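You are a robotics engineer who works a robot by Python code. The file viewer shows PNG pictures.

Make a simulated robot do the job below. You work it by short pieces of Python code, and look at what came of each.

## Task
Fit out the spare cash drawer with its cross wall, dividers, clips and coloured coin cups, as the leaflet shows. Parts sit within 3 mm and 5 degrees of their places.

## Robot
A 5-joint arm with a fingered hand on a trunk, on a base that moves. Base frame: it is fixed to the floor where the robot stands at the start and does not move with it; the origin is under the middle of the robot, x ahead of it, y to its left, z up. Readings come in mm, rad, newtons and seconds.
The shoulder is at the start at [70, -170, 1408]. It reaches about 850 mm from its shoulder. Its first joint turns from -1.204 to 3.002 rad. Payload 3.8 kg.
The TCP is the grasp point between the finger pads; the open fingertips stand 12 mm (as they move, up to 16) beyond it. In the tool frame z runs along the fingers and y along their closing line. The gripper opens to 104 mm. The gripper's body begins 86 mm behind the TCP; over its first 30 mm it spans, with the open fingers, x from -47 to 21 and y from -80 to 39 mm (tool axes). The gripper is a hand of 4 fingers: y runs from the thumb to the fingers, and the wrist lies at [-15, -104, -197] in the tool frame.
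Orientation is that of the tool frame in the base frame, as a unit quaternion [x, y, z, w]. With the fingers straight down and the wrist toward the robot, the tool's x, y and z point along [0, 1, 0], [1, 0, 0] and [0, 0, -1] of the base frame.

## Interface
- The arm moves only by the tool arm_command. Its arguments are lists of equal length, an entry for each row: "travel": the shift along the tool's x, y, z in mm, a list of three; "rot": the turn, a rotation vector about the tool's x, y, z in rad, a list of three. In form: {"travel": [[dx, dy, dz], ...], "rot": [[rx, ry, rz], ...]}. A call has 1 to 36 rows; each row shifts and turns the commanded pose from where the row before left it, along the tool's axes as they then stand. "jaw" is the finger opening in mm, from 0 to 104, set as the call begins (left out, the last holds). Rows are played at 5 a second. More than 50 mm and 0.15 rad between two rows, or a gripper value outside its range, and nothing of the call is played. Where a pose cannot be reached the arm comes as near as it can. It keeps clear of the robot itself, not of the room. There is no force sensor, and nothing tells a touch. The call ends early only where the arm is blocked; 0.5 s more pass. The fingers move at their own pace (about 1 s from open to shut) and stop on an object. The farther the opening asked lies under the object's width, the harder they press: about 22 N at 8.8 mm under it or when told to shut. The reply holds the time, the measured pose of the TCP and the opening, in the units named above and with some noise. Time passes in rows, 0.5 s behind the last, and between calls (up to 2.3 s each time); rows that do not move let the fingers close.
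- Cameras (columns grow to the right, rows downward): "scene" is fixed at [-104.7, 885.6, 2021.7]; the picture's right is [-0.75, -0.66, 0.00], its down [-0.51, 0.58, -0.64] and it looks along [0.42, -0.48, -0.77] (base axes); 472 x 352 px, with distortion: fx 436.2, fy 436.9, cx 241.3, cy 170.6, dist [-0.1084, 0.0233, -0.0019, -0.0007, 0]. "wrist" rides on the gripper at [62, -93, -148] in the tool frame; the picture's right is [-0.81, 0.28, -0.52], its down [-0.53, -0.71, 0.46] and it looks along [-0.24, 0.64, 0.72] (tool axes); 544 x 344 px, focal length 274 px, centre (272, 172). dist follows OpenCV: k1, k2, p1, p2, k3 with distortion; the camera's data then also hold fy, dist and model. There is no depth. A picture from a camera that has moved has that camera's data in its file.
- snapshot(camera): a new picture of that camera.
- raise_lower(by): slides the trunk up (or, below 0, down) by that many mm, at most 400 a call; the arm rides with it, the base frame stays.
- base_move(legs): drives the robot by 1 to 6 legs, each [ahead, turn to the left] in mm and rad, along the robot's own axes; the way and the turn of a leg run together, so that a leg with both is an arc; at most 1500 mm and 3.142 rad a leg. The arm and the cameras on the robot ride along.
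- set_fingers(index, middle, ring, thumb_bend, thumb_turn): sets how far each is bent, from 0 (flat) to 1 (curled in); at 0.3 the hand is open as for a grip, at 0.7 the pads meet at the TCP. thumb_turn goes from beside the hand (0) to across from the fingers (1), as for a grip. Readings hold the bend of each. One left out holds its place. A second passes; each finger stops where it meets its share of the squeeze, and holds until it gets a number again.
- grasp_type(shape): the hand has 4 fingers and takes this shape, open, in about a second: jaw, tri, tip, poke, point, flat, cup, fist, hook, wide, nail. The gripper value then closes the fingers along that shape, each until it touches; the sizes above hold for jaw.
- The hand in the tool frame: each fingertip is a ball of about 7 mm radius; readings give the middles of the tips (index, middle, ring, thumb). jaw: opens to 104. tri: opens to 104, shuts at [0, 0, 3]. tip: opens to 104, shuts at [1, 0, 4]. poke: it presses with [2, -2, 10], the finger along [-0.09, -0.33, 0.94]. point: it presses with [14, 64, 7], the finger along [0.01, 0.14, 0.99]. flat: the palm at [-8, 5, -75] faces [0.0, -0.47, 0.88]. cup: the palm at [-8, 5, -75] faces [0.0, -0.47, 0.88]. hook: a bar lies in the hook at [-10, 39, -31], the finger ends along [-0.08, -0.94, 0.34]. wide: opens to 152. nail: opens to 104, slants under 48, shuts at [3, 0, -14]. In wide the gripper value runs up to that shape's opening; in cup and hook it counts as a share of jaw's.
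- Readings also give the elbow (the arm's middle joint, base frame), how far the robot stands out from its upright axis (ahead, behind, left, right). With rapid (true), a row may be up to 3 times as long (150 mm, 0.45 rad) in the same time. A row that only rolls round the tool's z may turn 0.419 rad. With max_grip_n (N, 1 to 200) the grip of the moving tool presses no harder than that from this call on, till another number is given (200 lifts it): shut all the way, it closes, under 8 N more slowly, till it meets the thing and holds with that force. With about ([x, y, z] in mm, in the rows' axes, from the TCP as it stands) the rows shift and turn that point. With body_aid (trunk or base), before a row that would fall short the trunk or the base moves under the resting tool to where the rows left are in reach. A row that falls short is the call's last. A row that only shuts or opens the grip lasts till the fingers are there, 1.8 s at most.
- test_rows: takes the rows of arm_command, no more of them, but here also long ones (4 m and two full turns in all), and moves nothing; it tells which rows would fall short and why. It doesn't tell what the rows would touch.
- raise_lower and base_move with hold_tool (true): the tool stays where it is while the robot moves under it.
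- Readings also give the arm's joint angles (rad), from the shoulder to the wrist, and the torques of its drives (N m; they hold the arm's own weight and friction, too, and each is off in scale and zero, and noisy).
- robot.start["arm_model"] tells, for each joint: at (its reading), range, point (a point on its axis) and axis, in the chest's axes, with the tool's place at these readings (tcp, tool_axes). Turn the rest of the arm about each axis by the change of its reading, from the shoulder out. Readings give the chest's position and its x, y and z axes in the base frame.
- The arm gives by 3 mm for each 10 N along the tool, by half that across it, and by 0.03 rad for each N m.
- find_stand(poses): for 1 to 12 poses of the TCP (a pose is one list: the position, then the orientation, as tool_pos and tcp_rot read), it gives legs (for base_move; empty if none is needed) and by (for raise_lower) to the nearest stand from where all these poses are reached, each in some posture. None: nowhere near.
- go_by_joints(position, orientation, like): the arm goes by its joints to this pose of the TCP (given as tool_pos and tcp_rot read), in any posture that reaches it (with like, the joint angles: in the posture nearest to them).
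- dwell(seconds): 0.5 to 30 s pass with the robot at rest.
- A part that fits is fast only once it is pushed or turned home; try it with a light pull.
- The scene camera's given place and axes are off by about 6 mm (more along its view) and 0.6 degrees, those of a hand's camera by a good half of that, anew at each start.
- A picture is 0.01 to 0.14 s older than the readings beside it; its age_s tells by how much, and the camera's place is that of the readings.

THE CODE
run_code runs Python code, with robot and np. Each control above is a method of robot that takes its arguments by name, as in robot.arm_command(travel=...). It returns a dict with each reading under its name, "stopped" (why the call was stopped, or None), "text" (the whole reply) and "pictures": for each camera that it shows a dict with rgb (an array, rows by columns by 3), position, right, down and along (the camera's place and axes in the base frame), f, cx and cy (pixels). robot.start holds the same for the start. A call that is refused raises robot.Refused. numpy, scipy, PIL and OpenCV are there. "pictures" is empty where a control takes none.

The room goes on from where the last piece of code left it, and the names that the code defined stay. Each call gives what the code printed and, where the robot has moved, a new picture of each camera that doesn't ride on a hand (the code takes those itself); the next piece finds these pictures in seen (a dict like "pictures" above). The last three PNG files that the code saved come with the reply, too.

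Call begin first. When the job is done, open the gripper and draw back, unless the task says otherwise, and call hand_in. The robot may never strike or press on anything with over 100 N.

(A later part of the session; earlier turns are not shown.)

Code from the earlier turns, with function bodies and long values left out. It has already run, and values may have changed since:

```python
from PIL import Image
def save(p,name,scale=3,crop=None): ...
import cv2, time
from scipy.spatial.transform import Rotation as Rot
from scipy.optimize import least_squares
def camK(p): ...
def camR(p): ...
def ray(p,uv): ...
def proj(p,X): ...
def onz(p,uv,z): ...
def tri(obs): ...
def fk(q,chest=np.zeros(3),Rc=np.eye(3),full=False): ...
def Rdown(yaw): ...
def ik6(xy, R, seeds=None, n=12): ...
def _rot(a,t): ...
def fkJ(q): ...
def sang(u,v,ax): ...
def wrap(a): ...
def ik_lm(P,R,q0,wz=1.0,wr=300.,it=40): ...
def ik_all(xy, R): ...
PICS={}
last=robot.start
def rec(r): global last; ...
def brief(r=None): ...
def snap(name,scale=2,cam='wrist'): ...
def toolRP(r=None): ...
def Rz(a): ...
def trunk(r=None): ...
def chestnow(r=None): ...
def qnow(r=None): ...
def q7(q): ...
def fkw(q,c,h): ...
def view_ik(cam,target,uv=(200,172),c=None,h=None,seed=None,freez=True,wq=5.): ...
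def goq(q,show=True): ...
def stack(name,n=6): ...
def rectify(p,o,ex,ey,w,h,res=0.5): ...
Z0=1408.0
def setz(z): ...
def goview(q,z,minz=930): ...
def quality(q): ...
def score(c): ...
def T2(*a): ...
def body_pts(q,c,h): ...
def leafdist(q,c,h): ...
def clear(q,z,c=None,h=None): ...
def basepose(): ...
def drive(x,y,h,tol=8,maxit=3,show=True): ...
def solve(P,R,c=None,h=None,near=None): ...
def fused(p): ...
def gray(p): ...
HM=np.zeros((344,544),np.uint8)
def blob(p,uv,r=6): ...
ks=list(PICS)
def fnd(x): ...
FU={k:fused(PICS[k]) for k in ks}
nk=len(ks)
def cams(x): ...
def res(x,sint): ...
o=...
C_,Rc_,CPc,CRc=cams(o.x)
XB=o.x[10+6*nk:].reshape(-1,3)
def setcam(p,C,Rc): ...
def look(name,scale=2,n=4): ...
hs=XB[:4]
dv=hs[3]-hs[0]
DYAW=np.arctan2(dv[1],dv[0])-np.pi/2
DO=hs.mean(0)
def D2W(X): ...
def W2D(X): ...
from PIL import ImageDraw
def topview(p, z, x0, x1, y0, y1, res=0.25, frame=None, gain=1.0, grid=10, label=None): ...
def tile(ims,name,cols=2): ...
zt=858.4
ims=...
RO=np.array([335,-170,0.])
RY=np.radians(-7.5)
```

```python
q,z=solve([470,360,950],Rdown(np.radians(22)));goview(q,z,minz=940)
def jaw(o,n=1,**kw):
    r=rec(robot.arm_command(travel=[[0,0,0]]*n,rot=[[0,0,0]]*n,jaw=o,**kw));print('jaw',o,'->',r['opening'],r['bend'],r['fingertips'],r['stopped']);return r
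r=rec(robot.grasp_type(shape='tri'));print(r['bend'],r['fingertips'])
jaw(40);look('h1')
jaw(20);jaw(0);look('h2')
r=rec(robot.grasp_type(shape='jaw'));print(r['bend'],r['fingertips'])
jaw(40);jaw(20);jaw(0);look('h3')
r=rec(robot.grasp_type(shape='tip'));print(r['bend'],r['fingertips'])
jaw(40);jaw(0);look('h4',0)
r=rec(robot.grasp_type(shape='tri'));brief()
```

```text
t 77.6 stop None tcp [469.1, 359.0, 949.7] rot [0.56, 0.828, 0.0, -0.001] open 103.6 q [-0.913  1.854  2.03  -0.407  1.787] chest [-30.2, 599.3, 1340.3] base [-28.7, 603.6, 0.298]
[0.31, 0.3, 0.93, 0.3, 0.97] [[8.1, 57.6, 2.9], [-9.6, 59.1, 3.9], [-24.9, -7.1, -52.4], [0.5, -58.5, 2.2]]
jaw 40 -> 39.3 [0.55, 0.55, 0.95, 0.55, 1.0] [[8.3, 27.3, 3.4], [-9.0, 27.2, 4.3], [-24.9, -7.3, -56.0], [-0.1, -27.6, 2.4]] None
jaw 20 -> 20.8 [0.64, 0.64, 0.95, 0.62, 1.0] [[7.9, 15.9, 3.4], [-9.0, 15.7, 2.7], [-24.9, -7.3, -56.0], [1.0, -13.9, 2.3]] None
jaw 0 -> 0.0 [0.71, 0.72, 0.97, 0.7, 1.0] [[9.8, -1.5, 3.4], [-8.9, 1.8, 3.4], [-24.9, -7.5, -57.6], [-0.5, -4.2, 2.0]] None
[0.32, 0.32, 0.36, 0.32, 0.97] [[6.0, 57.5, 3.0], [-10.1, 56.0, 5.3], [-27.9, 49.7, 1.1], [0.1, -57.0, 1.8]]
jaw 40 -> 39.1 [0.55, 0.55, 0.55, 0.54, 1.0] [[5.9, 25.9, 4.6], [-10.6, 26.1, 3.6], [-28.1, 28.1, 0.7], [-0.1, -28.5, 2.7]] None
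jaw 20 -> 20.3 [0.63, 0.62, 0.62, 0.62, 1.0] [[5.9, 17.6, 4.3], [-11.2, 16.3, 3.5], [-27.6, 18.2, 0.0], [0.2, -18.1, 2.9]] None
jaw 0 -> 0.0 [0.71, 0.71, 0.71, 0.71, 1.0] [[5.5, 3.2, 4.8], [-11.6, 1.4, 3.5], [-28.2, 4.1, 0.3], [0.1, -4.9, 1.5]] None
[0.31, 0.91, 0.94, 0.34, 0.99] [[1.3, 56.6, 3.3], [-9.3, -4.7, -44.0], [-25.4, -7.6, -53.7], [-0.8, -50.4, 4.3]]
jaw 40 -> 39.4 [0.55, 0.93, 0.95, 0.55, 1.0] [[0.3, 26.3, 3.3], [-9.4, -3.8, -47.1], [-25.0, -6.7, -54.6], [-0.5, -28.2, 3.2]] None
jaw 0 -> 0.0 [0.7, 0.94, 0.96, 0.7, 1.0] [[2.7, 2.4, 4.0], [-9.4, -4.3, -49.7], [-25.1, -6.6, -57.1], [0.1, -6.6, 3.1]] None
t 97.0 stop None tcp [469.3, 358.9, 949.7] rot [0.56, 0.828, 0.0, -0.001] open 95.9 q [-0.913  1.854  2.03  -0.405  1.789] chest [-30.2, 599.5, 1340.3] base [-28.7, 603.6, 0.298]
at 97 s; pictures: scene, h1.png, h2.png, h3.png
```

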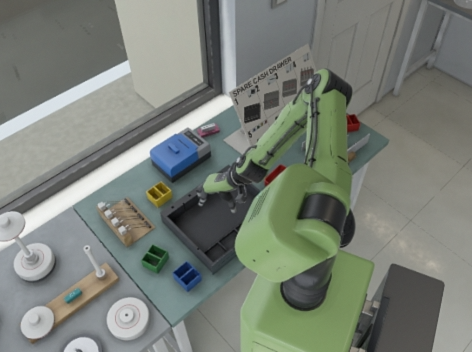

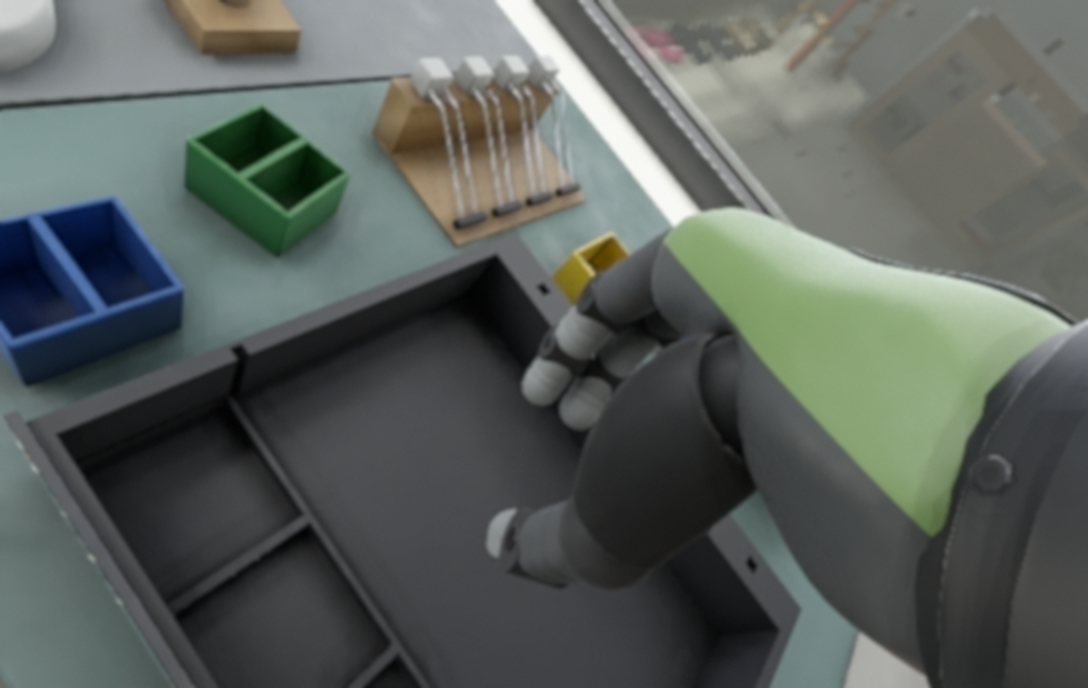

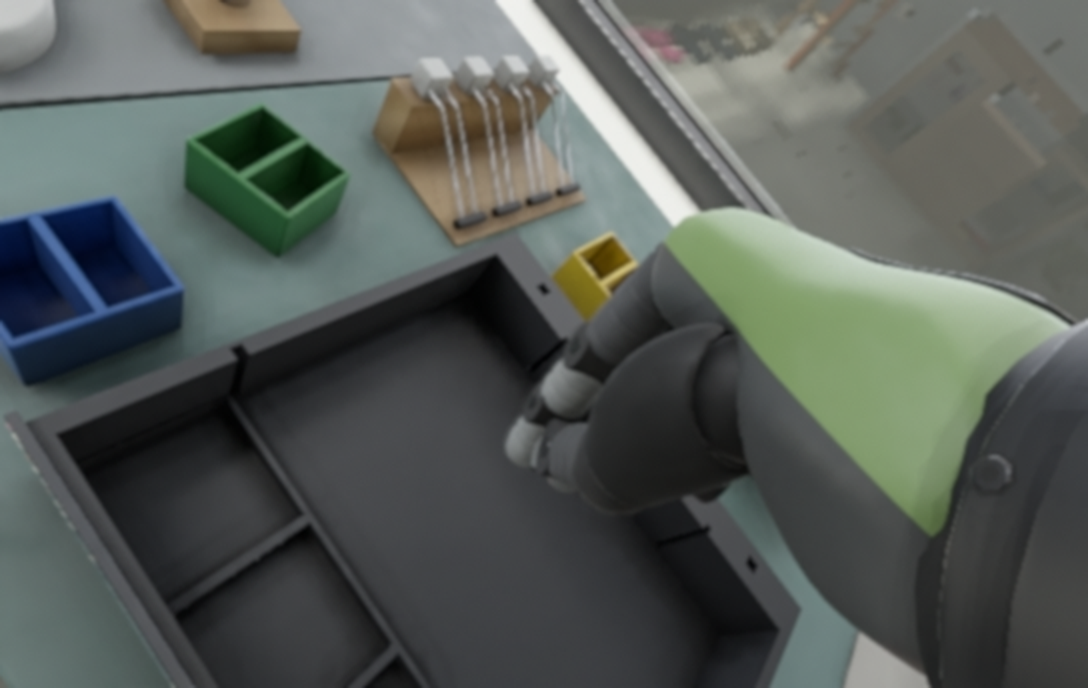

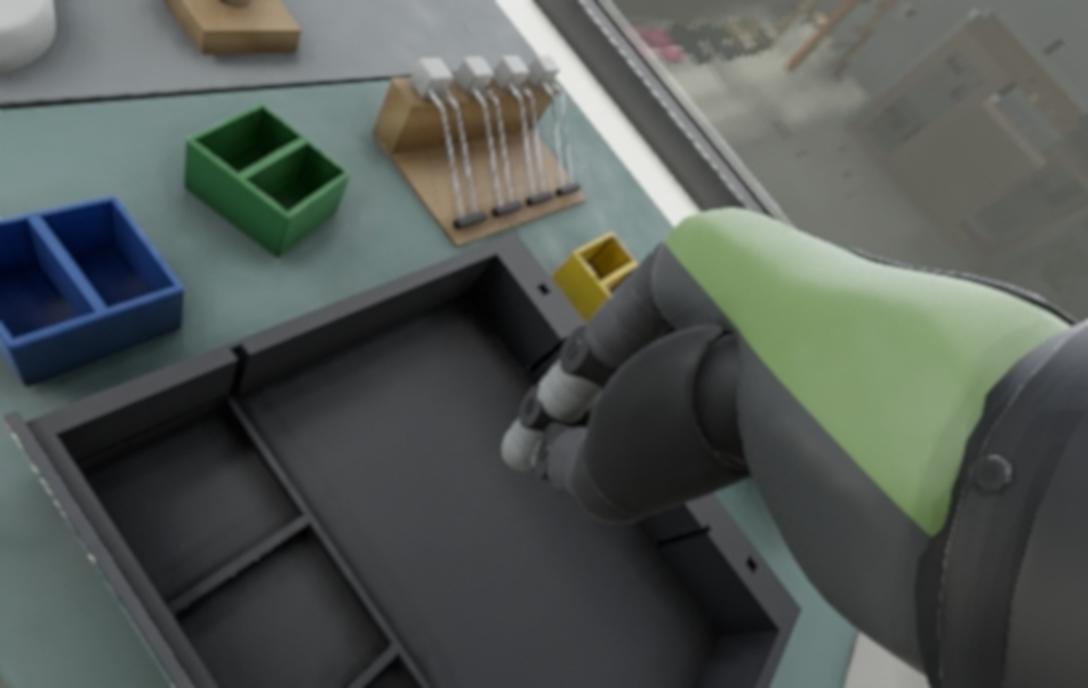

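```python
from scipy.ndimage import map_coordinates
def handmask(p):
    o=p['state']['opening'];m=np.zeros((344,544),np.uint8)
    if o>70: return HM
    if o>12: pl=[(510,380),(560,310),(600,260),(660,220),(730,198),(860,240),(1088,300),(1088,688),(905,688),(760,510),(700,545),(630,600),(540,600),(475,555),(478,500),(560,470),(520,420)]
    else: pl=[(492,440),(540,360),(600,285),(660,220),(730,198),(860,240),(1088,300),(1088,688),(905,688),(760,510),(700,515),(620,535),(540,500),(495,475)]
    cv2.fillPoly(m,[np.array(pl,np.int32)//2],1);return m
def occluded(C,X,boxes,eps=0.4):
    d=C-X;occ=np.zeros(len(X),bool)
    for lo,hi in boxes:
        lo=np.array(lo)+eps;hi=np.array(hi)-eps
        with np.errstate(divide='ignore',invalid='ignore'):
            t1=(lo-X)/d;t2=(hi-X)/d
        tn=np.nanmax(np.minimum(t1,t2),1);tf=np.nanmin(np.maximum(t1,t2),1)
        occ|=(tn<tf)&(tf>0)&(tn<1)
    return occ
def pin(C,Rc,X):
    Y=(X-C)@Rc.T;return Y[:,:2]/Y[:,2:]*273.5+[271.5,171.5],Y[:,2]
def measure(p,uv,nrm,w=3.0,ming=2.0,L=2):
    if 'f32' not in p:p['f32']=p['rgb'].astype(np.float32)
    im=p['f32'];ss=np.arange(-w-1.5,w+1.51,0.25);tt=np.arange(-L,L+.1,1.)
    tg=np.c_[-nrm[:,1],nrm[:,0]]
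    G=uv[:,None,None,:]+ss[None,:,None,None]*nrm[:,None,None,:]+tt[None,None,:,None]*tg[:,None,None,:]
    G=G.reshape(len(uv),-1,2).astype(np.float32)
    V=cv2.remap(im,G[...,0],G[...,1],cv2.INTER_CUBIC,borderMode=cv2.BORDER_REPLICATE).reshape(len(uv),len(ss),len(tt),3).mean(2)
    g=np.linalg.norm(V[:,6:]-V[:,:-6],axis=2)/1.5/1.732;sc=ss[3:-3]
    pk=np.zeros_like(g,bool);pk[:,2:-2]=(g[:,2:-2]>=g[:,1:-3])&(g[:,2:-2]>g[:,3:-1])&(g[:,2:-2]>=g[:,:-4])&(g[:,2:-2]>=g[:,4:])
    sco=np.where(pk,np.sqrt(g)*np.exp(-sc**2/(2*(w*0.6)**2)),0);i=np.clip(sco.argmax(1),2,len(sc)-3);a=np.arange(len(uv))
    y0,y1,y2=g[a,i-2],g[a,i],g[a,i+2];dl=0.5*(y0-y2)/np.minimum(y0-2*y1+y2,-1e-6)*0.5
    return sc[i]+np.clip(dl,-.3,.3),np.where((sco.max(1)>0)&(y1>ming),y1,0)
def sample_edges(E,C,Rc,step=5,margin=2.5):
    I=[];T=[]
    for k,e in enumerate(E):
        a,b=e[0],e[1];n=max(2,int(np.linalg.norm(b-a)/0.5));t=np.linspace(0,1,n)
        uv,z=pin(C,Rc,a+t[:,None]*(b-a))
        ok=(z>30)&(uv[:,0]>-20)&(uv[:,0]<564)&(uv[:,1]>-20)&(uv[:,1]<364)
        if ok.sum()<2:continue
        t=t[ok];uv=uv[ok];s_=np.r_[0,np.cumsum(np.linalg.norm(np.diff(uv,axis=0),axis=1))]
        if s_[-1]<2*margin:continue
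        m=int((s_[-1]-2*margin)//step)+1;ss=s_[-1]/2+(np.arange(m)-(m-1)/2)*step
        I+=[k]*m;T+=list(np.interp(ss,s_,t))
    return np.array(I,int),np.array(T)
def epts(E,I,T):
    A=np.array([e[0] for e in E]);B=np.array([e[1] for e in E]);return A[I]+T[:,None]*(B[I]-A[I]),(B[I]-A[I])/np.linalg.norm(B[I]-A[I],axis=1,keepdims=True)
def observe(p,E,boxes,C,Rc,w,step=5,mask=None,ming=2.0,occf=None,L=2,margin=2.5):
    I,T=sample_edges(E,C,Rc,step,margin)
    if len(I)==0: return I,T,np.zeros((0,2)),np.zeros((0,2)),np.zeros(0)
    X,D=epts(E,I,T);uv,_=pin(C,Rc,X);u2,_=pin(C,Rc,X+D*0.5);tg=u2-uv;tg/=np.linalg.norm(tg,axis=1,keepdims=True);nr=np.c_[-tg[:,1],tg[:,0]]
    ok=(uv[:,0]>4)&(uv[:,0]<539)&(uv[:,1]>4)&(uv[:,1]<339)&~occluded(C,X,boxes)
    if occf is not None: ok&=~occf(X)
    m=handmask(p) if mask is None else mask
    ii=np.clip(uv.round().astype(int),0,[543,343]);ok&=m[ii[:,1],ii[:,0]]==0
    I,T,uv,nr=I[ok],T[ok],uv[ok],nr[ok]
    if len(I)==0: return I,T,uv,nr,np.zeros(0)
    d,g=measure(p,uv,nr,w,ming,L);ok=g>0
    return I[ok],T[ok],(uv+d[:,None]*nr)[ok],nr[ok],np.clip(g[ok]/8,0.3,1)
def E_(a,b,n=''):return (np.array(a,float),np.array(b,float),n)
DP=dict(zt=858.4,xbi=-15.2,xbo=11.7,yi=142.3,yo=150.4,xfi=-242.5,pitch=71.5,hh=4.,sw=2.,sx=-9.3,gx=-176.6,gw=2.6,gy=148.3,zr=818.,rxb=-179.3,rxf=-182.,rw=2.3,zf=806.)
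def drawer_model(d):
    g=type('o',(),d);z=g.zt;E=[]
    ys=[-g.yi]+[k*g.pitch+s*g.sw for k in(-1,0,1) for s in(-1,1)]+[g.yi]
    for i in range(0,8,2):E.append(E_((g.xbi,ys[i],z),(g.xbi,ys[i+1],z),'bi'))
    E.append(E_((g.xbo,-g.yo,z),(g.xbo,g.yo,z),'bo'));E.append(E_((g.xfi,-g.yi,z),(g.xfi,g.yi,z),'fi'))
    for s in(1,-1):
        E+=[E_((g.xfi,s*g.yi,z),(g.gx-g.gw,s*g.yi,z),'si'),E_((g.gx+g.gw,s*g.yi,z),(g.xbi,s*g.yi,z),'si'),E_((g.xfi,s*g.yo,z),(g.xbo,s*g.yo,z),'so')]
        for t in(1,-1):E.append(E_((g.gx+t*g.gw,s*g.yi,z),(g.gx+t*g.gw,s*g.gy,z),'g'))
    for k in(-1.5,-.5,.5,1.5):
        y=k*g.pitch;h=g.hh
        E+=[E_((h,y-h,z),(h,y+h,z),'h'),E_((-h,y-h,z),(-h,y+h,z),'h'),E_((-h,y+h,z),(h,y+h,z),'h'),E_((-h,y-h,z),(h,y-h,z),'h')]
    for k in(-1,0,1):
        for s in(1,-1):E.append(E_((g.xfi+3,k*g.pitch+s*g.rw,g.zr),(g.rxf,k*g.pitch+s*g.rw,g.zr),'r'))
    ys=[-g.yi]+[k*g.pitch+s*g.rw for k in(-1,0,1) for s in(-1,1)]+[g.yi]
    for i in range(0,8,2):E.append(E_((g.rxf,ys[i],g.zr),(g.rxf,ys[i+1],g.zr),'rf'))
    B=[((g.xbi,-g.yo,800),(g.xbo,g.yo,z)),((-248,g.yi,800),(g.xbo,g.yo,z)),((-248,-g.yo,800),(g.xbo,-g.yi,z)),((-248,-g.yo,800),(g.xfi,g.yo,z)),((-252,-152,800),(-247.5,152,z+4))]
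    return E,B
def camD(p):  # camera in drawer frame
    return W2D(p['position']),camR(p)@Rz(DYAW)
def pert(C,Rc,d):  # about the tcp-near point
    dR=Rot.from_rotvec(d[3:]/1000).as_matrix();piv=C+Rc.T@(CRc@(-CPc));return piv+dR@(C-piv)+d[:3],Rc@dR.T
def rob(e,s=0.25): return e/s/np.sqrt(np.sqrt(1+(e/s)**2/2))
def draw(p,items,name=None,scale=2,crop=None,gain=1.):
    crop=crop or(0,0,544,344);im=Image.fromarray(np.clip(p['rgb']*float(gain),0,255).astype(np.uint8)).crop(crop);im=im.resize((int(im.width*scale),int(im.height*scale)),Image.BICUBIC);d=ImageDraw.Draw(im)
    f=lambda uv:((np.array(uv)-crop[:2]+0.5)*scale-0.5)
    for kind,a,col in items:
        if kind=='pts':
            for u,v in f(a):d.ellipse([u-1,v-1,u+1,v+1],fill=col)
        else:
            E,C,Rc=a
            for e in E:
                uv,z=pin(C,Rc,e[0]+np.linspace(0,1,12)[:,None]*(e[1]-e[0]));uv=uv[z>20]
                if len(uv)>1:d.line([tuple(x) for x in f(uv)],fill=col)
    if name:im.save(name)
    return im
E,B=drawer_model(DP)
for i,k in enumerate(('d1','d4','d6')): draw(PICS[k],[('E',(E,*camD(PICS[k])),(255,0,0))],'t%d.png'%(i+1),2.4,gain=1.6)
```

```text
at 97 s; pictures: t1.png, t2.png, t3.png
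```

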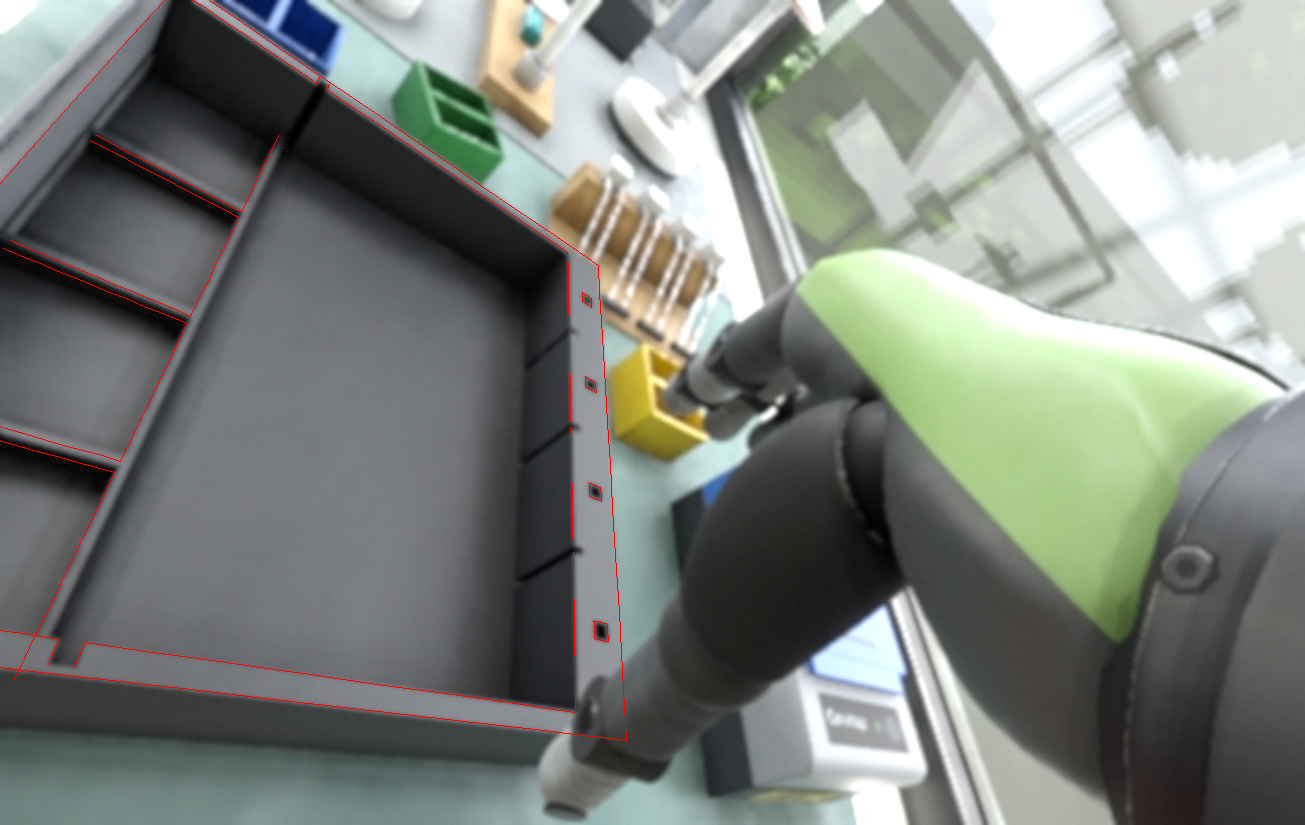

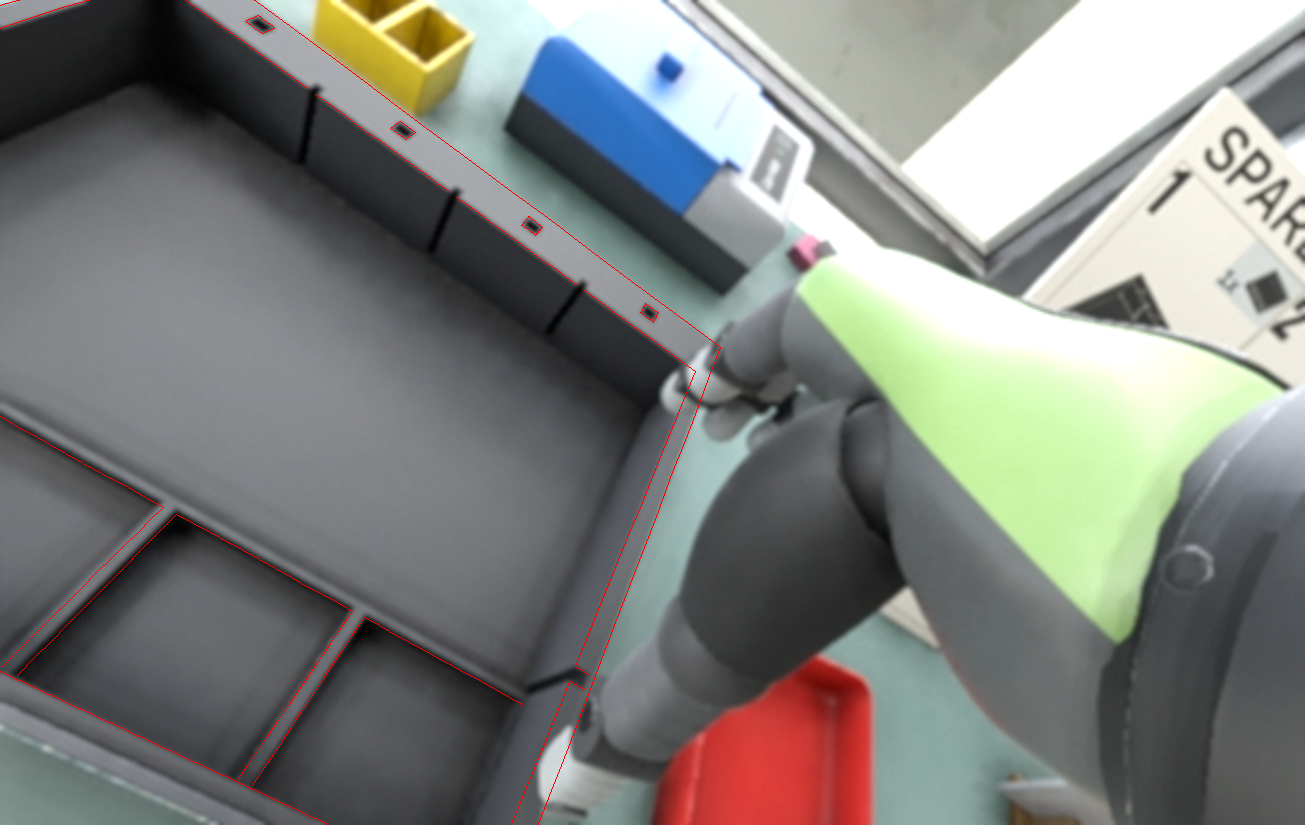

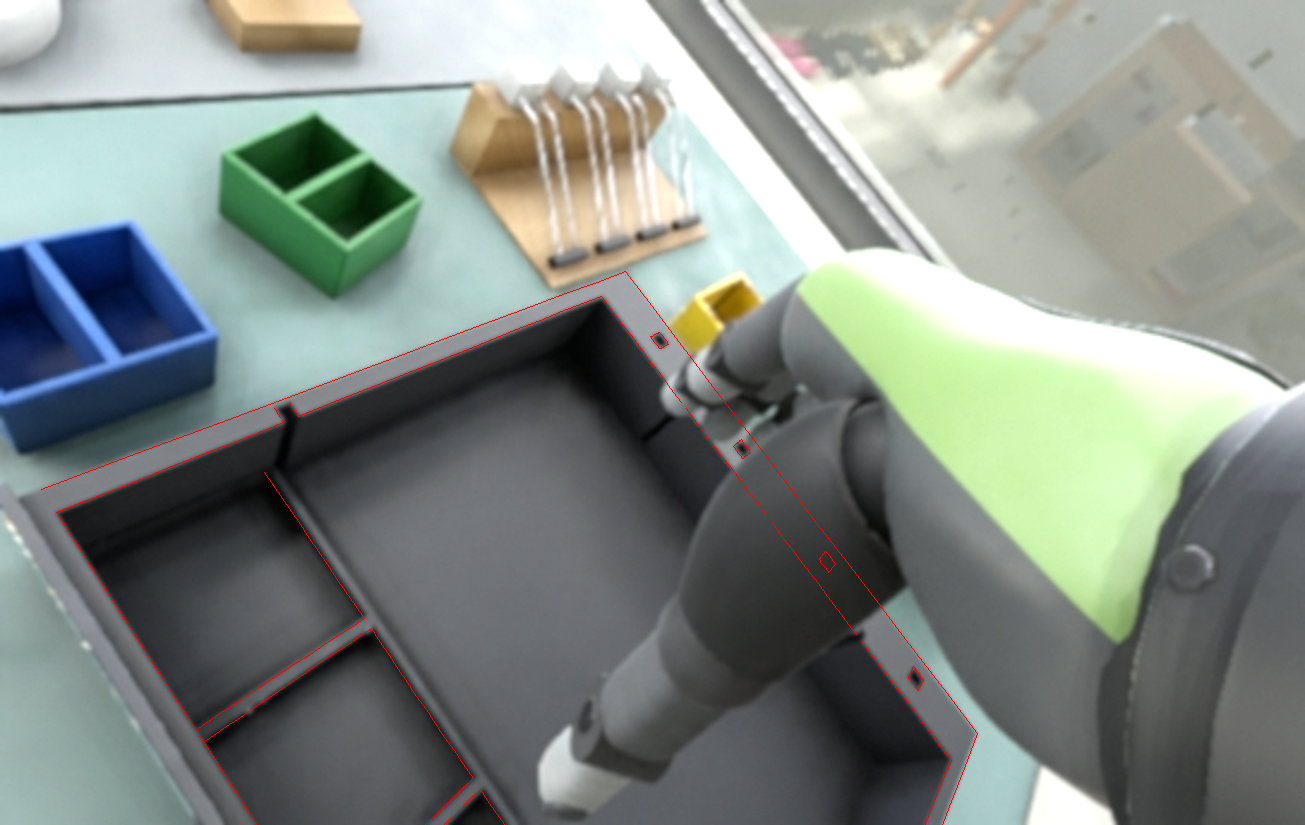

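```python
dk=['d1','d2','d3','d4','d5','d6','d7','h2','o1','o3','o4']
pn=['zt','xbi','xbo','yi','yo','xfi','pitch','hh','gx','gw','zr','rxf','rw']
x=np.r_[[DP[n] for n in pn],np.zeros(6*len(dk))];npn=len(pn)
PRI=np.array([.45,.45,.45,1.1,1.1,1.1])
for w in(2.5,1.5):
    d=dict(DP);d.update(zip(pn,x));E,B=drawer_model(d)
    OB=[observe(PICS[k],E,B,*pert(*camD(PICS[k]),x[npn+6*i:npn+6*i+6]),w) for i,k in enumerate(dk)]
    def f(x,raw=False):
        d=dict(DP);d.update(zip(pn,x));E,B=drawer_model(d);out=[]
        for i,k in enumerate(dk):
            I,T,uv,nr,g=OB[i];dd=x[npn+6*i:npn+6*i+6];C,Rc=pert(*camD(PICS[k]),dd)
            e=((pin(C,Rc,epts(E,I,T)[0])[0]-uv)*nr).sum(1)
            out+=[e] if raw else [rob(e)*g*0.5,dd/PRI]
        return out if raw else np.concatenate(out)
    o=least_squares(f,x,max_nfev=12);x=o.x
    print(dict(zip(pn,x[:npn].round(2).tolist())));print(x[npn:].reshape(-1,6).round(2));print([(len(e),round(float(np.median(np.abs(e))),2)) for e in f(x,True)])
DP.update(zip(pn,x[:npn].tolist()))
```

```text
{'zt': 858.16, 'xbi': -14.71, 'xbo': 12.28, 'yi': 141.97, 'yo': 150.53, 'xfi': -242.71, 'pitch': 71.37, 'hh': 3.41, 'gx': -176.57, 'gw': 2.63, 'zr': 821.36, 'rxf': -181.87, 'rw': 2.23}
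[[-0.07  0.16 -0.13  0.38 -0.12 -0.39]
 [-0.42 -0.1   0.07 -0.04 -0.19 -0.67]
 [ 0.19 -0.18  0.05  1.   -0.35  1.08]
 [ 0.03 -0.32 -0.24 -0.13 -0.44  1.62]
 [ 0.05 -0.04 -0.06  0.13  0.04  1.19]
 [-0.06 -0.06 -0.23 -0.64 -0.75  0.95]
 [-0.05  0.03 -0.09 -0.01 -0.08  0.14]
 [ 0.66 -0.08 -0.28 -0.48 -0.92  0.56]
 [-0.19  0.19  0.44 -0.02 -0.73  1.02]
 [-0.24  0.15  0.41  0.25 -0.3   0.77]
 [ 0.03 -0.14  0.05 -0.37 -0.41  0.54]]
[(361, 0.24), (254, 0.26), (269, 0.19), (273, 0.12), (215, 0.11), (252, 0.09), (112, 0.25), (254, 0.08), (255, 0.2), (243, 0.14), (167, 0.13)]
{'zt': 858.15, 'xbi': -14.75, 'xbo': 12.23, 'yi': 141.98, 'yo': 150.55, 'xfi': -242.69, 'pitch': 71.34, 'hh': 3.27, 'gx': -176.62, 'gw': 2.62, 'zr': 822.14, 'rxf': -182.04, 'rw': 2.38}
[[-0.19  0.18 -0.15  0.26 -0.62 -0.41]
 [-0.53 -0.17  0.17 -0.14 -0.21 -0.09]
 [ 0.18 -0.17 -0.03  1.   -0.55  0.93]
 [ 0.11 -0.24 -0.09 -0.27  0.43  1.7 ]
 [-0.05  0.08 -0.05 -0.16  0.08  0.79]
 [-0.03 -0.05 -0.25 -0.59 -0.64  0.89]
 [-0.12  0.03 -0.06 -0.04 -0.04  0.15]
 [ 0.7  -0.06 -0.32 -0.48 -0.89  0.49]
 [-0.16  0.16  0.4  -0.08 -0.49  0.89]
 [-0.23  0.14  0.36  0.1  -0.35  0.84]
 [ 0.07 -0.13  0.   -0.34 -0.4   0.53]]
[(359, 0.18), (255, 0.2), (267, 0.13), (274, 0.1), (212, 0.11), (253, 0.08), (111, 0.21), (253, 0.07), (247, 0.18), (241, 0.16), (169, 0.13)]
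at 97 s; pictures: none, as the robot has not moved
```

```python
DYAW-=0.0008
DE,DB=drawer_model(DP)
def track(p,occf=None,mask=None,pri=PRI,ws=(3,1.5),E=None,B=None):
    E=E or DE;B=B or DB
    C0,R0=camD(p);x=np.zeros(6)
    for w in ws:
        I,T,uv,nr,g=observe(p,E,B,*pert(C0,R0,x),w,occf=occf,mask=mask);X=epts(E,I,T)[0]
        def f(x):
            e=((pin(*pert(C0,R0,x),X)[0]-uv)*nr).sum(1);return np.r_[rob(e)*g*0.5,x/pri]
        o=least_squares(f,x,max_nfev=15);x=o.x
    C,Rc=pert(C0,R0,x);R=Rc.T@CRc;P=C-R@CPc
    e=((pin(C,Rc,X)[0]-uv)*nr).sum(1)
    p['trk']=dict(C=C,Rc=Rc,R=R,P=P,x=x,n=len(e),med=np.median(np.abs(e)),uv=uv);return p['trk']
def rel(dP,dR=(0,0,0),n=1,**kw):
    # world shift and world rotation vector, from the present pose
    R,_=toolRP();dP=np.array(dP,float);dR=np.array(dR,float)
    n=max(n,int(np.ceil(np.linalg.norm(dP)/45)),int(np.ceil(np.linalg.norm(dR)/0.14)))
    tr=[];ro=[]
    for i in range(n):
        tr.append((R.T@dP/n).tolist());ro.append((R.T@dR/n).tolist());R=Rot.from_rotvec(dR/n).as_matrix()@R
    return rec(robot.arm_command(travel=tr,rot=ro,**kw))
def slope():
    c,h=chestnow();P,R,J,_=fkJ(qnow());Z=Rz(h);J=np.vstack([Z@J[:3],Z@J[3:]]);Ji=np.linalg.inv(np.c_[J,[0,0,1,0,0,0]]);return Ji[5]
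def st(tag):
    t=track(look('tmp',0));global T0
    if T0 is None:T0=t
    print('%-22s'%tag,'dP',(Rz(DYAW)@(t['P']-T0['P'])).round(2),'dR',(Rz(DYAW)@Rot.from_matrix(t['R']@T0['R'].T).as_rotvec()*1000).round(1),'trunk',trunk(),last.get('stopped'),'corr',t['x'].round(1))
jaw(0);T0=None;st('start');print(slope())
def onman(dP,dR=(0,0,0)):
    s_=slope();tw=np.r_[dP[0],dP[1],0,dR];dz=-(s_@tw);return [dP[0],dP[1],dz]
for i in range(4):
    d=onman([1,0]);r=rel(d);st('x+1 z%.2f %s'%(d[2],r['stopped']))
for i in range(4):
    d=onman([-1,0]);r=rel(d);st('x-1 z%.2f %s'%(d[2],r['stopped']))
for by in(-1,-1,-0.5,-0.5,1,1,1):
    rec(robot.raise_lower(by=by));st('trunk %g'%by)
```

```text
jaw 0 -> 0.0 [0.7, 0.71, 0.95, 0.7, 1.0] [[8.8, 2.2, 4.1], [-9.0, 3.1, 3.5], [-24.8, -7.6, -54.8], [-0.5, -7.2, 2.7]] None
start                  dP [0. 0. 0.] dR [0. 0. 0.] trunk -67.0 None corr [ 0.7  0.  -0.3 -0.4 -0.8 -0.1]
[-0.493 -0.6    1.     6.059 89.992 13.991]
x+1 z0.49 None         dP [ 0.93  0.49 -0.16] dR [-0.6 -0.5  0. ] trunk -67.0 None corr [ 0.8  0.1 -0.  -0.  -1.1 -0.4]
x+1 z0.49 None         dP [2.5 0.2 0.6] dR [-0.1 -1.  -0.4] trunk -67.0 None corr [ 1.   0.  -0.1 -0.5 -1.2  0.1]
x+1 z0.49 None         dP [3.34 0.67 1.33] dR [ 0.  -1.5 -0.4] trunk -67.0 None corr [ 1.   0.6 -0.4  0.  -0.8  0.2]
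x+1 z0.49 None         dP [ 4.12 -0.22  2.09] dR [-0.7 -0.  -0.2] trunk -67.0 None corr [-0.5 -0.1 -0.1 -0.1 -0.4  0.2]
x-1 z-0.50 None        dP [3.33 0.58 1.18] dR [ 0.2 -1.4 -0.2] trunk -67.0 None corr [ 0.3 -0.1 -0.5 -0.7 -0.7 -0.1]
x-1 z-0.50 None        dP [2.24 0.61 0.72] dR [ 0.3 -1.6 -0.3] trunk -67.0 None corr [-0.1 -0.8 -0.3 -1.2 -0.7  0.2]
x-1 z-0.49 None        dP [1.09 0.65 0.22] dR [ 0.1 -1.5 -0.3] trunk -67.0 None corr [ 0.7  0.3 -0.4 -0.1 -0.9 -0.1]
x-1 z-0.49 None        dP [-0.14  0.69 -0.41] dR [ 0.2 -2.1 -0.4] trunk -67.0 None corr [ 1.1 -0.6 -0.5 -0.8 -0.9 -0.1]
trunk -1               dP [-0.05  0.52 -0.69] dR [-0.3 -0.8 -0.2] trunk -68.0 None corr [ 1.2 -0.5 -0.3 -0.6 -1.1 -0. ]
trunk -1               dP [ 0.13  0.29 -1.8 ] dR [-0.6  0.  -0.1] trunk -69.0 None corr [ 0.1 -0.3 -0.9 -0.2 -0.2  0. ]
trunk -0.5             dP [ 0.13  0.32 -1.8 ] dR [-0.6 -0.1 -0. ] trunk -70.0 None corr [ 0.  -0.3 -0.7 -0.1 -0.4  0. ]
trunk -0.5             dP [ 0.23 -0.04 -2.92] dR [ 0.  0. -0.] trunk -70.0 None corr [ 0.2  0.2 -0.7 -0.1 -0.4  0.1]
trunk 1                dP [ 0.29 -0.17 -2.15] dR [-0.5 -0.3 -0.1] trunk -69.0 None corr [ 0.4  0.2  0.2 -0.1 -0.7 -0.3]
trunk 1                dP [ 0.54  1.06 -1.27] dR [-0.4 -0.1  0. ] trunk -68.0 None corr [ 0.6 -0.4 -0.2 -0.6 -1.1  0. ]
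trunk 1                dP [ 0.58  0.77 -0.43] dR [-0.4 -0.  -0.1] trunk -67.0 None corr [ 0.2 -0.3 -0.5 -0.4 -0.7 -0.1]
at 121 s; pictures: scene
```

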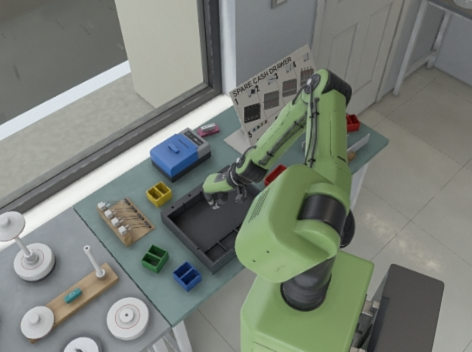

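```python
T0=None
for i in range(4): st('rest')
for i in range(3): rel([0,0,0]);st('zero row')
for i in range(3):
    d=onman([0,0.5]);r=rel(d);st('y+.5 z%.2f %s'%(d[2],r['stopped']))
for i in range(3):
    d=onman([0,0],[0,0,0.003]);r=rel(d,[0,0,0.003]);st('yaw+3 z%.2f %s'%(d[2],r['stopped']))
for i in range(3):
    r=rel([0,0,-1]);st('z-1 %s'%(r['stopped']))
r=rel([0,0,-5]);st('z-5 %s'%(r['stopped']));print(r['text'][:300])
r=rel([0,0,0]);st('zero')
```

```text
rest                   dP [0. 0. 0.] dR [0. 0. 0.] trunk -67.0 None corr [ 0.2 -0.3 -0.5 -0.4 -0.7 -0.1]
rest                   dP [ 0.03 -0.01  0.02] dR [0. 0. 0.] trunk -67.0 None corr [ 0.2 -0.3 -0.4 -0.4 -0.7 -0.1]
rest                   dP [ 0.04 -0.01  0.02] dR [ 0.  -0.   0.1] trunk -67.0 None corr [ 0.2 -0.3 -0.4 -0.4 -0.7 -0.1]
rest                   dP [ 0.04  0.   -0.  ] dR [-0.  -0.   0.1] trunk -67.0 None corr [ 0.2 -0.3 -0.5 -0.4 -0.7 -0.1]
zero row               dP [ 0.03 -0.01  0.  ] dR [ 0.  -0.   0.1] trunk -67.0 None corr [ 0.2 -0.3 -0.5 -0.4 -0.7 -0.1]
zero row               dP [ 0.04 -0.02  0.01] dR [-0.  -0.   0.1] trunk -67.0 None corr [ 0.2 -0.3 -0.5 -0.4 -0.7 -0.1]
zero row               dP [ 0.03 -0.01  0.01] dR [0. 0. 0.] trunk -67.0 None corr [ 0.2 -0.3 -0.4 -0.4 -0.7 -0.1]
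y+.5 z0.30 None        dP [-0.32  0.8   0.45] dR [-0.2 -2.1 -0.4] trunk -67.0 None corr [ 0.9 -0.   0.1 -0.1 -1.1  0.3]
y+.5 z0.30 None        dP [-0.34  0.79  0.37] dR [-0.3 -2.  -0.5] trunk -67.0 None corr [ 0.8  0.   0.1 -0.1 -1.1  0.3]
y+.5 z0.30 None        dP [-0.27  1.04  1.48] dR [0.  0.4 0.2] trunk -67.0 None corr [-0.2 -0.2 -0.3 -0.6 -0.5  0.3]
yaw+3 z-0.04 None      dP [-0.09  0.93  1.36] dR [ 0.  -0.2  8.5] trunk -67.0 None corr [-0.1 -0.1 -0.5 -0.  -0.3  0.5]
yaw+3 z-0.04 None      dP [-0.81  1.39  1.15] dR [0.1 0.2 8.6] trunk -67.0 None corr [ 0.3 -0.2  0.1 -0.5 -0.8  0.7]
yaw+3 z-0.04 None      dP [-0.74  1.38  1.2 ] dR [0.1 0.2 8.6] trunk -67.0 None corr [ 0.3 -0.2  0.  -0.5 -0.8  0.7]
z-1 None               dP [-0.73  1.37  1.21] dR [0.1 0.3 8.6] trunk -67.0 None corr [ 0.3 -0.2  0.  -0.5 -0.8  0.7]
z-1 None               dP [-0.74  1.38  1.2 ] dR [0.1 0.2 8.6] trunk -67.0 None corr [ 0.3 -0.2  0.  -0.6 -0.8  0.7]
z-1 None               dP [-0.73  1.37  1.2 ] dR [0.1 0.2 8.6] trunk -67.0 None corr [ 0.3 -0.2  0.  -0.6 -0.8  0.7]
z-5 None               dP [-1.52  0.25  0.26] dR [0.4 0.8 8.7] trunk -67.0 None corr [ 0.5  0.5 -0.5  0.  -0.4  0.5]
t: 135.7
tool_pos: [468.4, 359.2, 949.1]
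tcp_rot: [0.557, 0.83, 0.0, -0.001]
opening: 0.0
shape: tri
bend: [0.7, 0.72, 1.0, 0.74, 1.0]
fingertips: [[4.3, 4.8, 3.6], [-8.4, 1.2, 2.4], [-25.5, -4.8, -64.7], [0.2, -0.9, 0.4]]
joint angles: [-0.913, 1.854, 0.0, 2.032, 0.0, -0.401, 1.78]
joint torques: [
zero                   dP [-1.5   0.33  0.28] dR [0.3 0.7 8.6] trunk -67.0 None corr [ 0.4  0.5 -0.5 -0.  -0.5  0.4]
at 137 s; pictures: scene
```

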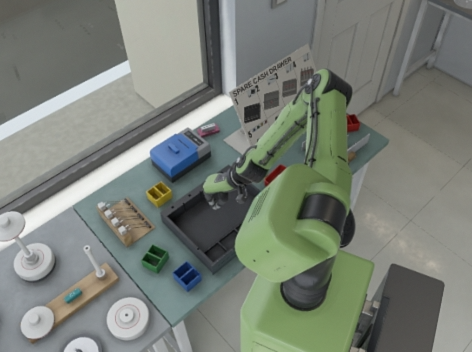

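```python
jaw(8)
T0=None;st('start')
for i in range(8):
    r=rel([0,0,0],[0,0,-0.002]);st('yaw-2')
for i in range(8):
    d=onman([0.25,0]);r=rel(d);st('x+.25 z%.2f'%(d[2]))
for leg in ([0,0.003],[0,0.003],[1,0],[0.5,0],[0,-0.002]):
    try:
        r=rec(robot.base_move(legs=[leg]));st('base %s'%leg)
    except robot.Refused as e: print(e)
rel([0,0,0]);st('zero')
```

```text
jaw 8 -> 8.9 [0.66, 0.67, 0.95, 0.67, 1.0] [[9.3, 10.8, 3.1], [-8.2, 11.3, 3.8], [-24.9, -6.9, -55.9], [0.7, -11.9, 2.7]] None
start                  dP [0. 0. 0.] dR [0. 0. 0.] trunk -67.0 None corr [ 0.4  0.5 -0.5  0.1 -0.5  0.4]
yaw-2                  dP [ 0.    0.01 -0.01] dR [-0. -0.  0.] trunk -67.0 None corr [ 0.4  0.5 -0.5  0.1 -0.5  0.4]
yaw-2                  dP [-0.01  0.01 -0.01] dR [-0.1  0.  -0. ] trunk -67.0 None corr [ 0.4  0.5 -0.5  0.1 -0.5  0.4]
yaw-2                  dP [-0.01  0.02 -0.02] dR [-0.1  0.   0. ] trunk -67.0 None corr [ 0.4  0.5 -0.5  0.  -0.5  0.4]
yaw-2                  dP [-0.02  0.04 -0.02] dR [-0.1 -0.  -0. ] trunk -67.0 None corr [ 0.4  0.5 -0.5  0.  -0.5  0.4]
yaw-2                  dP [ 0.03 -0.2  -0.18] dR [-0.4  0.8 -8.8] trunk -67.0 None corr [ 0.5  0.9  0.2  0.6 -1.1  0.8]
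yaw-2                  dP [ 0.1  -0.19 -0.12] dR [-0.4  0.8 -8.7] trunk -67.0 None corr [ 0.5  0.9  0.2  0.5 -1.   0.8]
yaw-2                  dP [ 0.08 -0.21 -0.14] dR [-0.4  0.8 -8.8] trunk -67.0 None corr [ 0.5  0.8  0.1  0.5 -1.1  0.7]
yaw-2                  dP [ 0.08 -0.2  -0.14] dR [-0.4  0.7 -8.8] trunk -67.0 None corr [ 0.5  0.8  0.1  0.5 -1.1  0.7]
x+.25 z0.12            dP [ 0.08 -0.2  -0.13] dR [-0.4  0.7 -8.8] trunk -67.0 None corr [ 0.5  0.8  0.2  0.5 -1.1  0.7]
x+.25 z0.12            dP [ 0.08 -0.21 -0.12] dR [-0.4  0.8 -8.8] trunk -67.0 None corr [ 0.5  0.8  0.2  0.5 -1.   0.7]
x+.25 z0.12            dP [ 0.08 -0.2  -0.14] dR [-0.4  0.7 -8.8] trunk -67.0 None corr [ 0.5  0.9  0.1  0.5 -1.1  0.7]
x+.25 z0.12            dP [ 1.02  0.29 -0.23] dR [-0.7  0.3 -8.7] trunk -67.0 None corr [ 0.1 -0.1 -0.8  0.4 -0.4  0.4]
x+.25 z0.12            dP [1.13 0.04 0.55] dR [-0.7  0.9 -8.6] trunk -67.0 None corr [-0.3  0.2 -0.   0.2 -0.7  0.2]
x+.25 z0.12            dP [1.15 0.04 0.56] dR [-0.6  0.9 -8.6] trunk -67.0 None corr [-0.3  0.2  0.   0.3 -0.7  0.2]
x+.25 z0.12            dP [1.98 0.46 0.44] dR [-0.7  0.4 -8.8] trunk -67.0 None corr [ 0.4  0.2 -0.2  0.3 -0.8  0.7]
x+.25 z0.12            dP [1.91 0.45 0.42] dR [-0.6  0.4 -8.9] trunk -67.0 None corr [ 0.4  0.2 -0.3  0.4 -0.8  0.7]
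base [0, 0.003]        dP [2.7  2.34 0.28] dR [-0.3 -0.8 -5.2] trunk -68.0 None corr [ 0.8  0.1 -0.  -0.1 -0.8  0.5]
base [0, 0.003]        dP [3.12 3.18 0.43] dR [-0.1 -0.3 -3.6] trunk -68.0 None corr [ 0.9  0.2 -0.4 -0.1 -1.   1.1]
base [1, 0]            dP [4.21 3.47 0.31] dR [ 0.  -0.4 -3.5] trunk -68.0 None corr [ 0.1  0.6  0.1  0.  -0.6  1.2]
base [0.5, 0]          dP [4.06 3.44 0.37] dR [ 0.  -0.4 -3.5] trunk -68.0 None corr [ 0.   0.5  0.1 -0.1 -0.5  1.1]
base [0, -0.002]       dP [3.71 2.49 0.44] dR [-0.3  0.5 -5.1] trunk -68.0 None corr [-0.   0.3 -0.3  0.2 -0.7  0.5]
zero                   dP [3.75 2.64 0.41] dR [-0.3  0.5 -5.1] trunk -68.0 None corr [-0.   0.4 -0.3  0.1 -0.8  0.4]
at 161 s; pictures: scene
```

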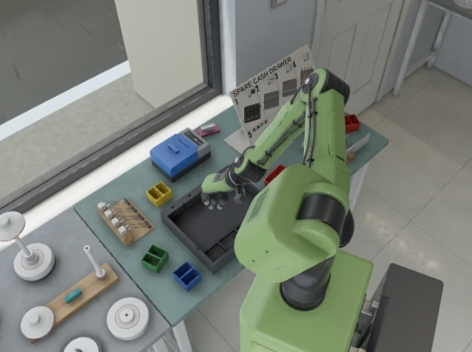

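```python
def setz(z):
    d=round(z-(Z0+trunk()))
    while abs(d)>0.4:
        st_=float(np.clip(d,-400,400));r=rec(robot.raise_lower(by=st_));d-=st_
        if r['stopped']: print('STOP',r['stopped']);break
def R2W(X): return np.array(X,float)@Rz(RY).T+RO
def stand(P,yaw,relxy,relyaw):
    h=yaw-relyaw;b=np.array(P[:2])-Rz(h)[:2,:2]@np.array(relxy);return b[0],b[1],h
Pg=R2W([2,29.3,844]);sb=stand(Pg,RY,(450,-400),0.0);print(Pg,sb)
jaw(32)
setz(1480)
drive(*sb)
q,z=solve(Pg+[0,0,60],Rdown(RY));print(q,z,clear(q,z),clear(q,z-60))
goview(q,z,minz=900);look('r4')
```

```text
[ 340.807 -141.212  844.   ] (np.float64(-53.13240357539894), np.float64(314.1030131023599), np.float64(-0.1308996938995747))
jaw 32 -> 31.8 [0.58, 0.58, 0.95, 0.58, 1.0] [[9.8, 22.7, 4.1], [-8.4, 22.4, 4.2], [-25.5, -7.0, -55.1], [-0.4, -23.8, 2.5]] None
legs [[0.0, 1.19], [-286.38, 0.0], [0.0, -1.62]] -> [-48.6   314.7    -0.113] None
legs [[0.0, -0.02]] -> [-49.3   312.9    -0.131] None
[-0.925  1.992  1.927 -0.356  1.992] 1279.164383541242 {'leaf': 147, 'low': 879} {'leaf': 122, 'low': 819}
t 177.8 stop None tcp [342.2, -140.4, 903.3] rot [0.751, 0.661, 0.0, 0.0] open 31.9 q [-0.923  1.991  1.922 -0.349  1.99 ] chest [-48.8, 315.3, 1277.6] base [-51.5, 316.3, -0.135]
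at 178 s; pictures: scene, r4.png
```

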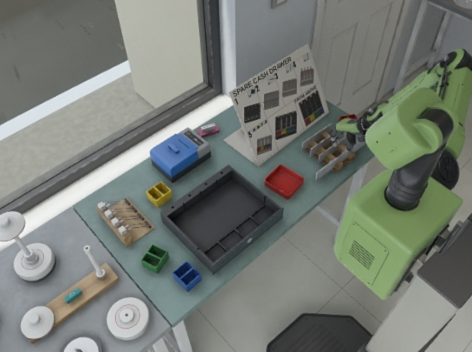

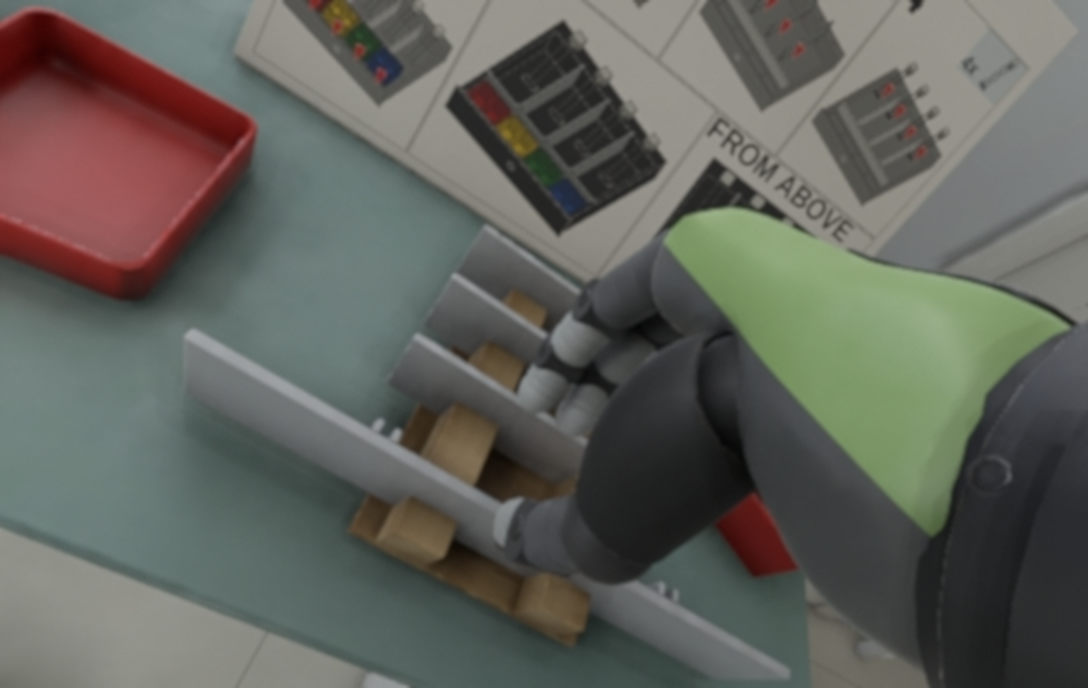

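```python
def plate_edges(L,H,T,ribs=False):
    # local: x along the length, y thickness (+y away from the camera), z up, origin at top middle
    l,t=L/2,T/2
    E=[E_((-l,t,0),(l,t,0),'topfar'),E_((-l,-t,0),(l,-t,0),'topnear'),E_((-l,-t,-H),(l,-t,-H),'bot')]
    return E
def plate_sil(L,H,T,Cl):
    l,t=L/2,T/2;E=plate_edges(L,H,T)
    for s in(1,-1):
        y=t if s*Cl[0]>l else -t
        E.append(E_((s*l,y,-H),(s*l,y,0),'end'));E.append(E_((s*l,-t,0 if y<0 else -H),(s*l,t,0 if y<0 else -H),'endtop'))
    return E
def xf(E,R,P): return [(R@e[0]+P,R@e[1]+P,e[2]) for e in E]
RPL=np.array([[0,1,0],[-1,0,0],[0,0,1.]])  # local x -> -y , local y -> +x
rk=['r1','r2','r3','r4','w4']
def camF(p,O,yw): return (p['position']-np.r_[O[:2],0])@Rz(yw),camR(p)@Rz(yw)
names=['zt','Lc','Hc','Tc','Ld','Hd','Td']
x=np.r_[853.3,295.4,47,4,164,47,3, 2,3.3,0, 51.8,3.2,0, 94,3.2,0, 136,3.2,0, np.zeros(6*len(rk))]
def rackmodel(x,C):
    E=[];B=[]
    for i in range(4):
        L,H,T=x[1:4] if i==0 else x[4:7];px,py,a=x[7+3*i:10+3*i];R=Rz(a/1000)@RPL;P=np.array([px,py,x[0]])
        E+=xf(plate_sil(L,H,T,R.T@(C-P)),R,P);B.append(((px-T/2,py-L/2,x[0]-H),(px+T/2,py+L/2,x[0])))
    for y0,y1 in((26,54),(-47,-19)):B.append(((-22,y0,800),(160,y1,829)))
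    return E,B
for w in(3,2,1.5):
    OB=[]
    for i,k in enumerate(rk):
        C,Rc=pert(*camF(PICS[k],RO,RY),x[19+6*i:25+6*i]);E,B=rackmodel(x,C);OB.append(observe(PICS[k],E,B,C,Rc,w,step=4))
    def f(x,raw=False):
        out=[]
        for i,k in enumerate(rk):
            I,T,uv,nr,g=OB[i];dd=x[19+6*i:25+6*i];C,Rc=pert(*camF(PICS[k],RO,RY),dd);E,B=rackmodel(x,C)
            e=((pin(C,Rc,epts(E,I,T)[0])[0]-uv)*nr).sum(1);g=g*np.array([0.2 if E[j][2]=='topnear' else 1 for j in I])
            out+=[e] if raw else [rob(e)*g*0.5,dd/PRI]
        return out if raw else np.concatenate(out)
    o=least_squares(f,x,max_nfev=12);x=o.x
print(dict(zip(names,x[:7].round(2).tolist())),x[7:19].reshape(4,3),x[19:].reshape(-1,6).round(2));print([(len(e),round(float(np.median(np.abs(e))),2)) for e in f(x,True)])
RX=x.copy()
for i,k in ((1,'r2'),(3,'r4')):
    C,Rc=pert(*camF(PICS[k],RO,RY),x[19+6*i:25+6*i]);E,B=rackmodel(x,C)
    draw(PICS[k],[('E',(E,C,Rc),(255,0,0)),('pts',OB[i][2],(0,255,0))],'t%d.png'%i,3.2,crop=(0,50,420,344))
```

```text
{'zt': 852.38, 'Lc': 293.73, 'Hc': 44.45, 'Tc': 5.31, 'Ld': 161.71, 'Hd': 46.03, 'Td': 4.01} [[  1.497   3.176  -1.632]
 [ 52.104   3.42   -0.649]
 [ 94.51    3.323   0.663]
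 [136.689   3.354  -2.287]] [[ 0.01  0.02  0.33  0.44 -0.43  0.01]
 [-0.27  0.31 -0.18  0.14  0.92  0.16]
 [-0.25  0.22  0.09  0.52 -0.12  0.15]
 [ 0.17 -0.59 -0.71 -0.21  0.84 -0.04]
 [ 0.34  0.05  0.47  0.37 -0.17 -0.12]]
[(500, 0.2), (517, 0.23), (373, 0.21), (297, 0.18), (148, 0.1)]
at 178 s; pictures: t1.png, t3.png
```

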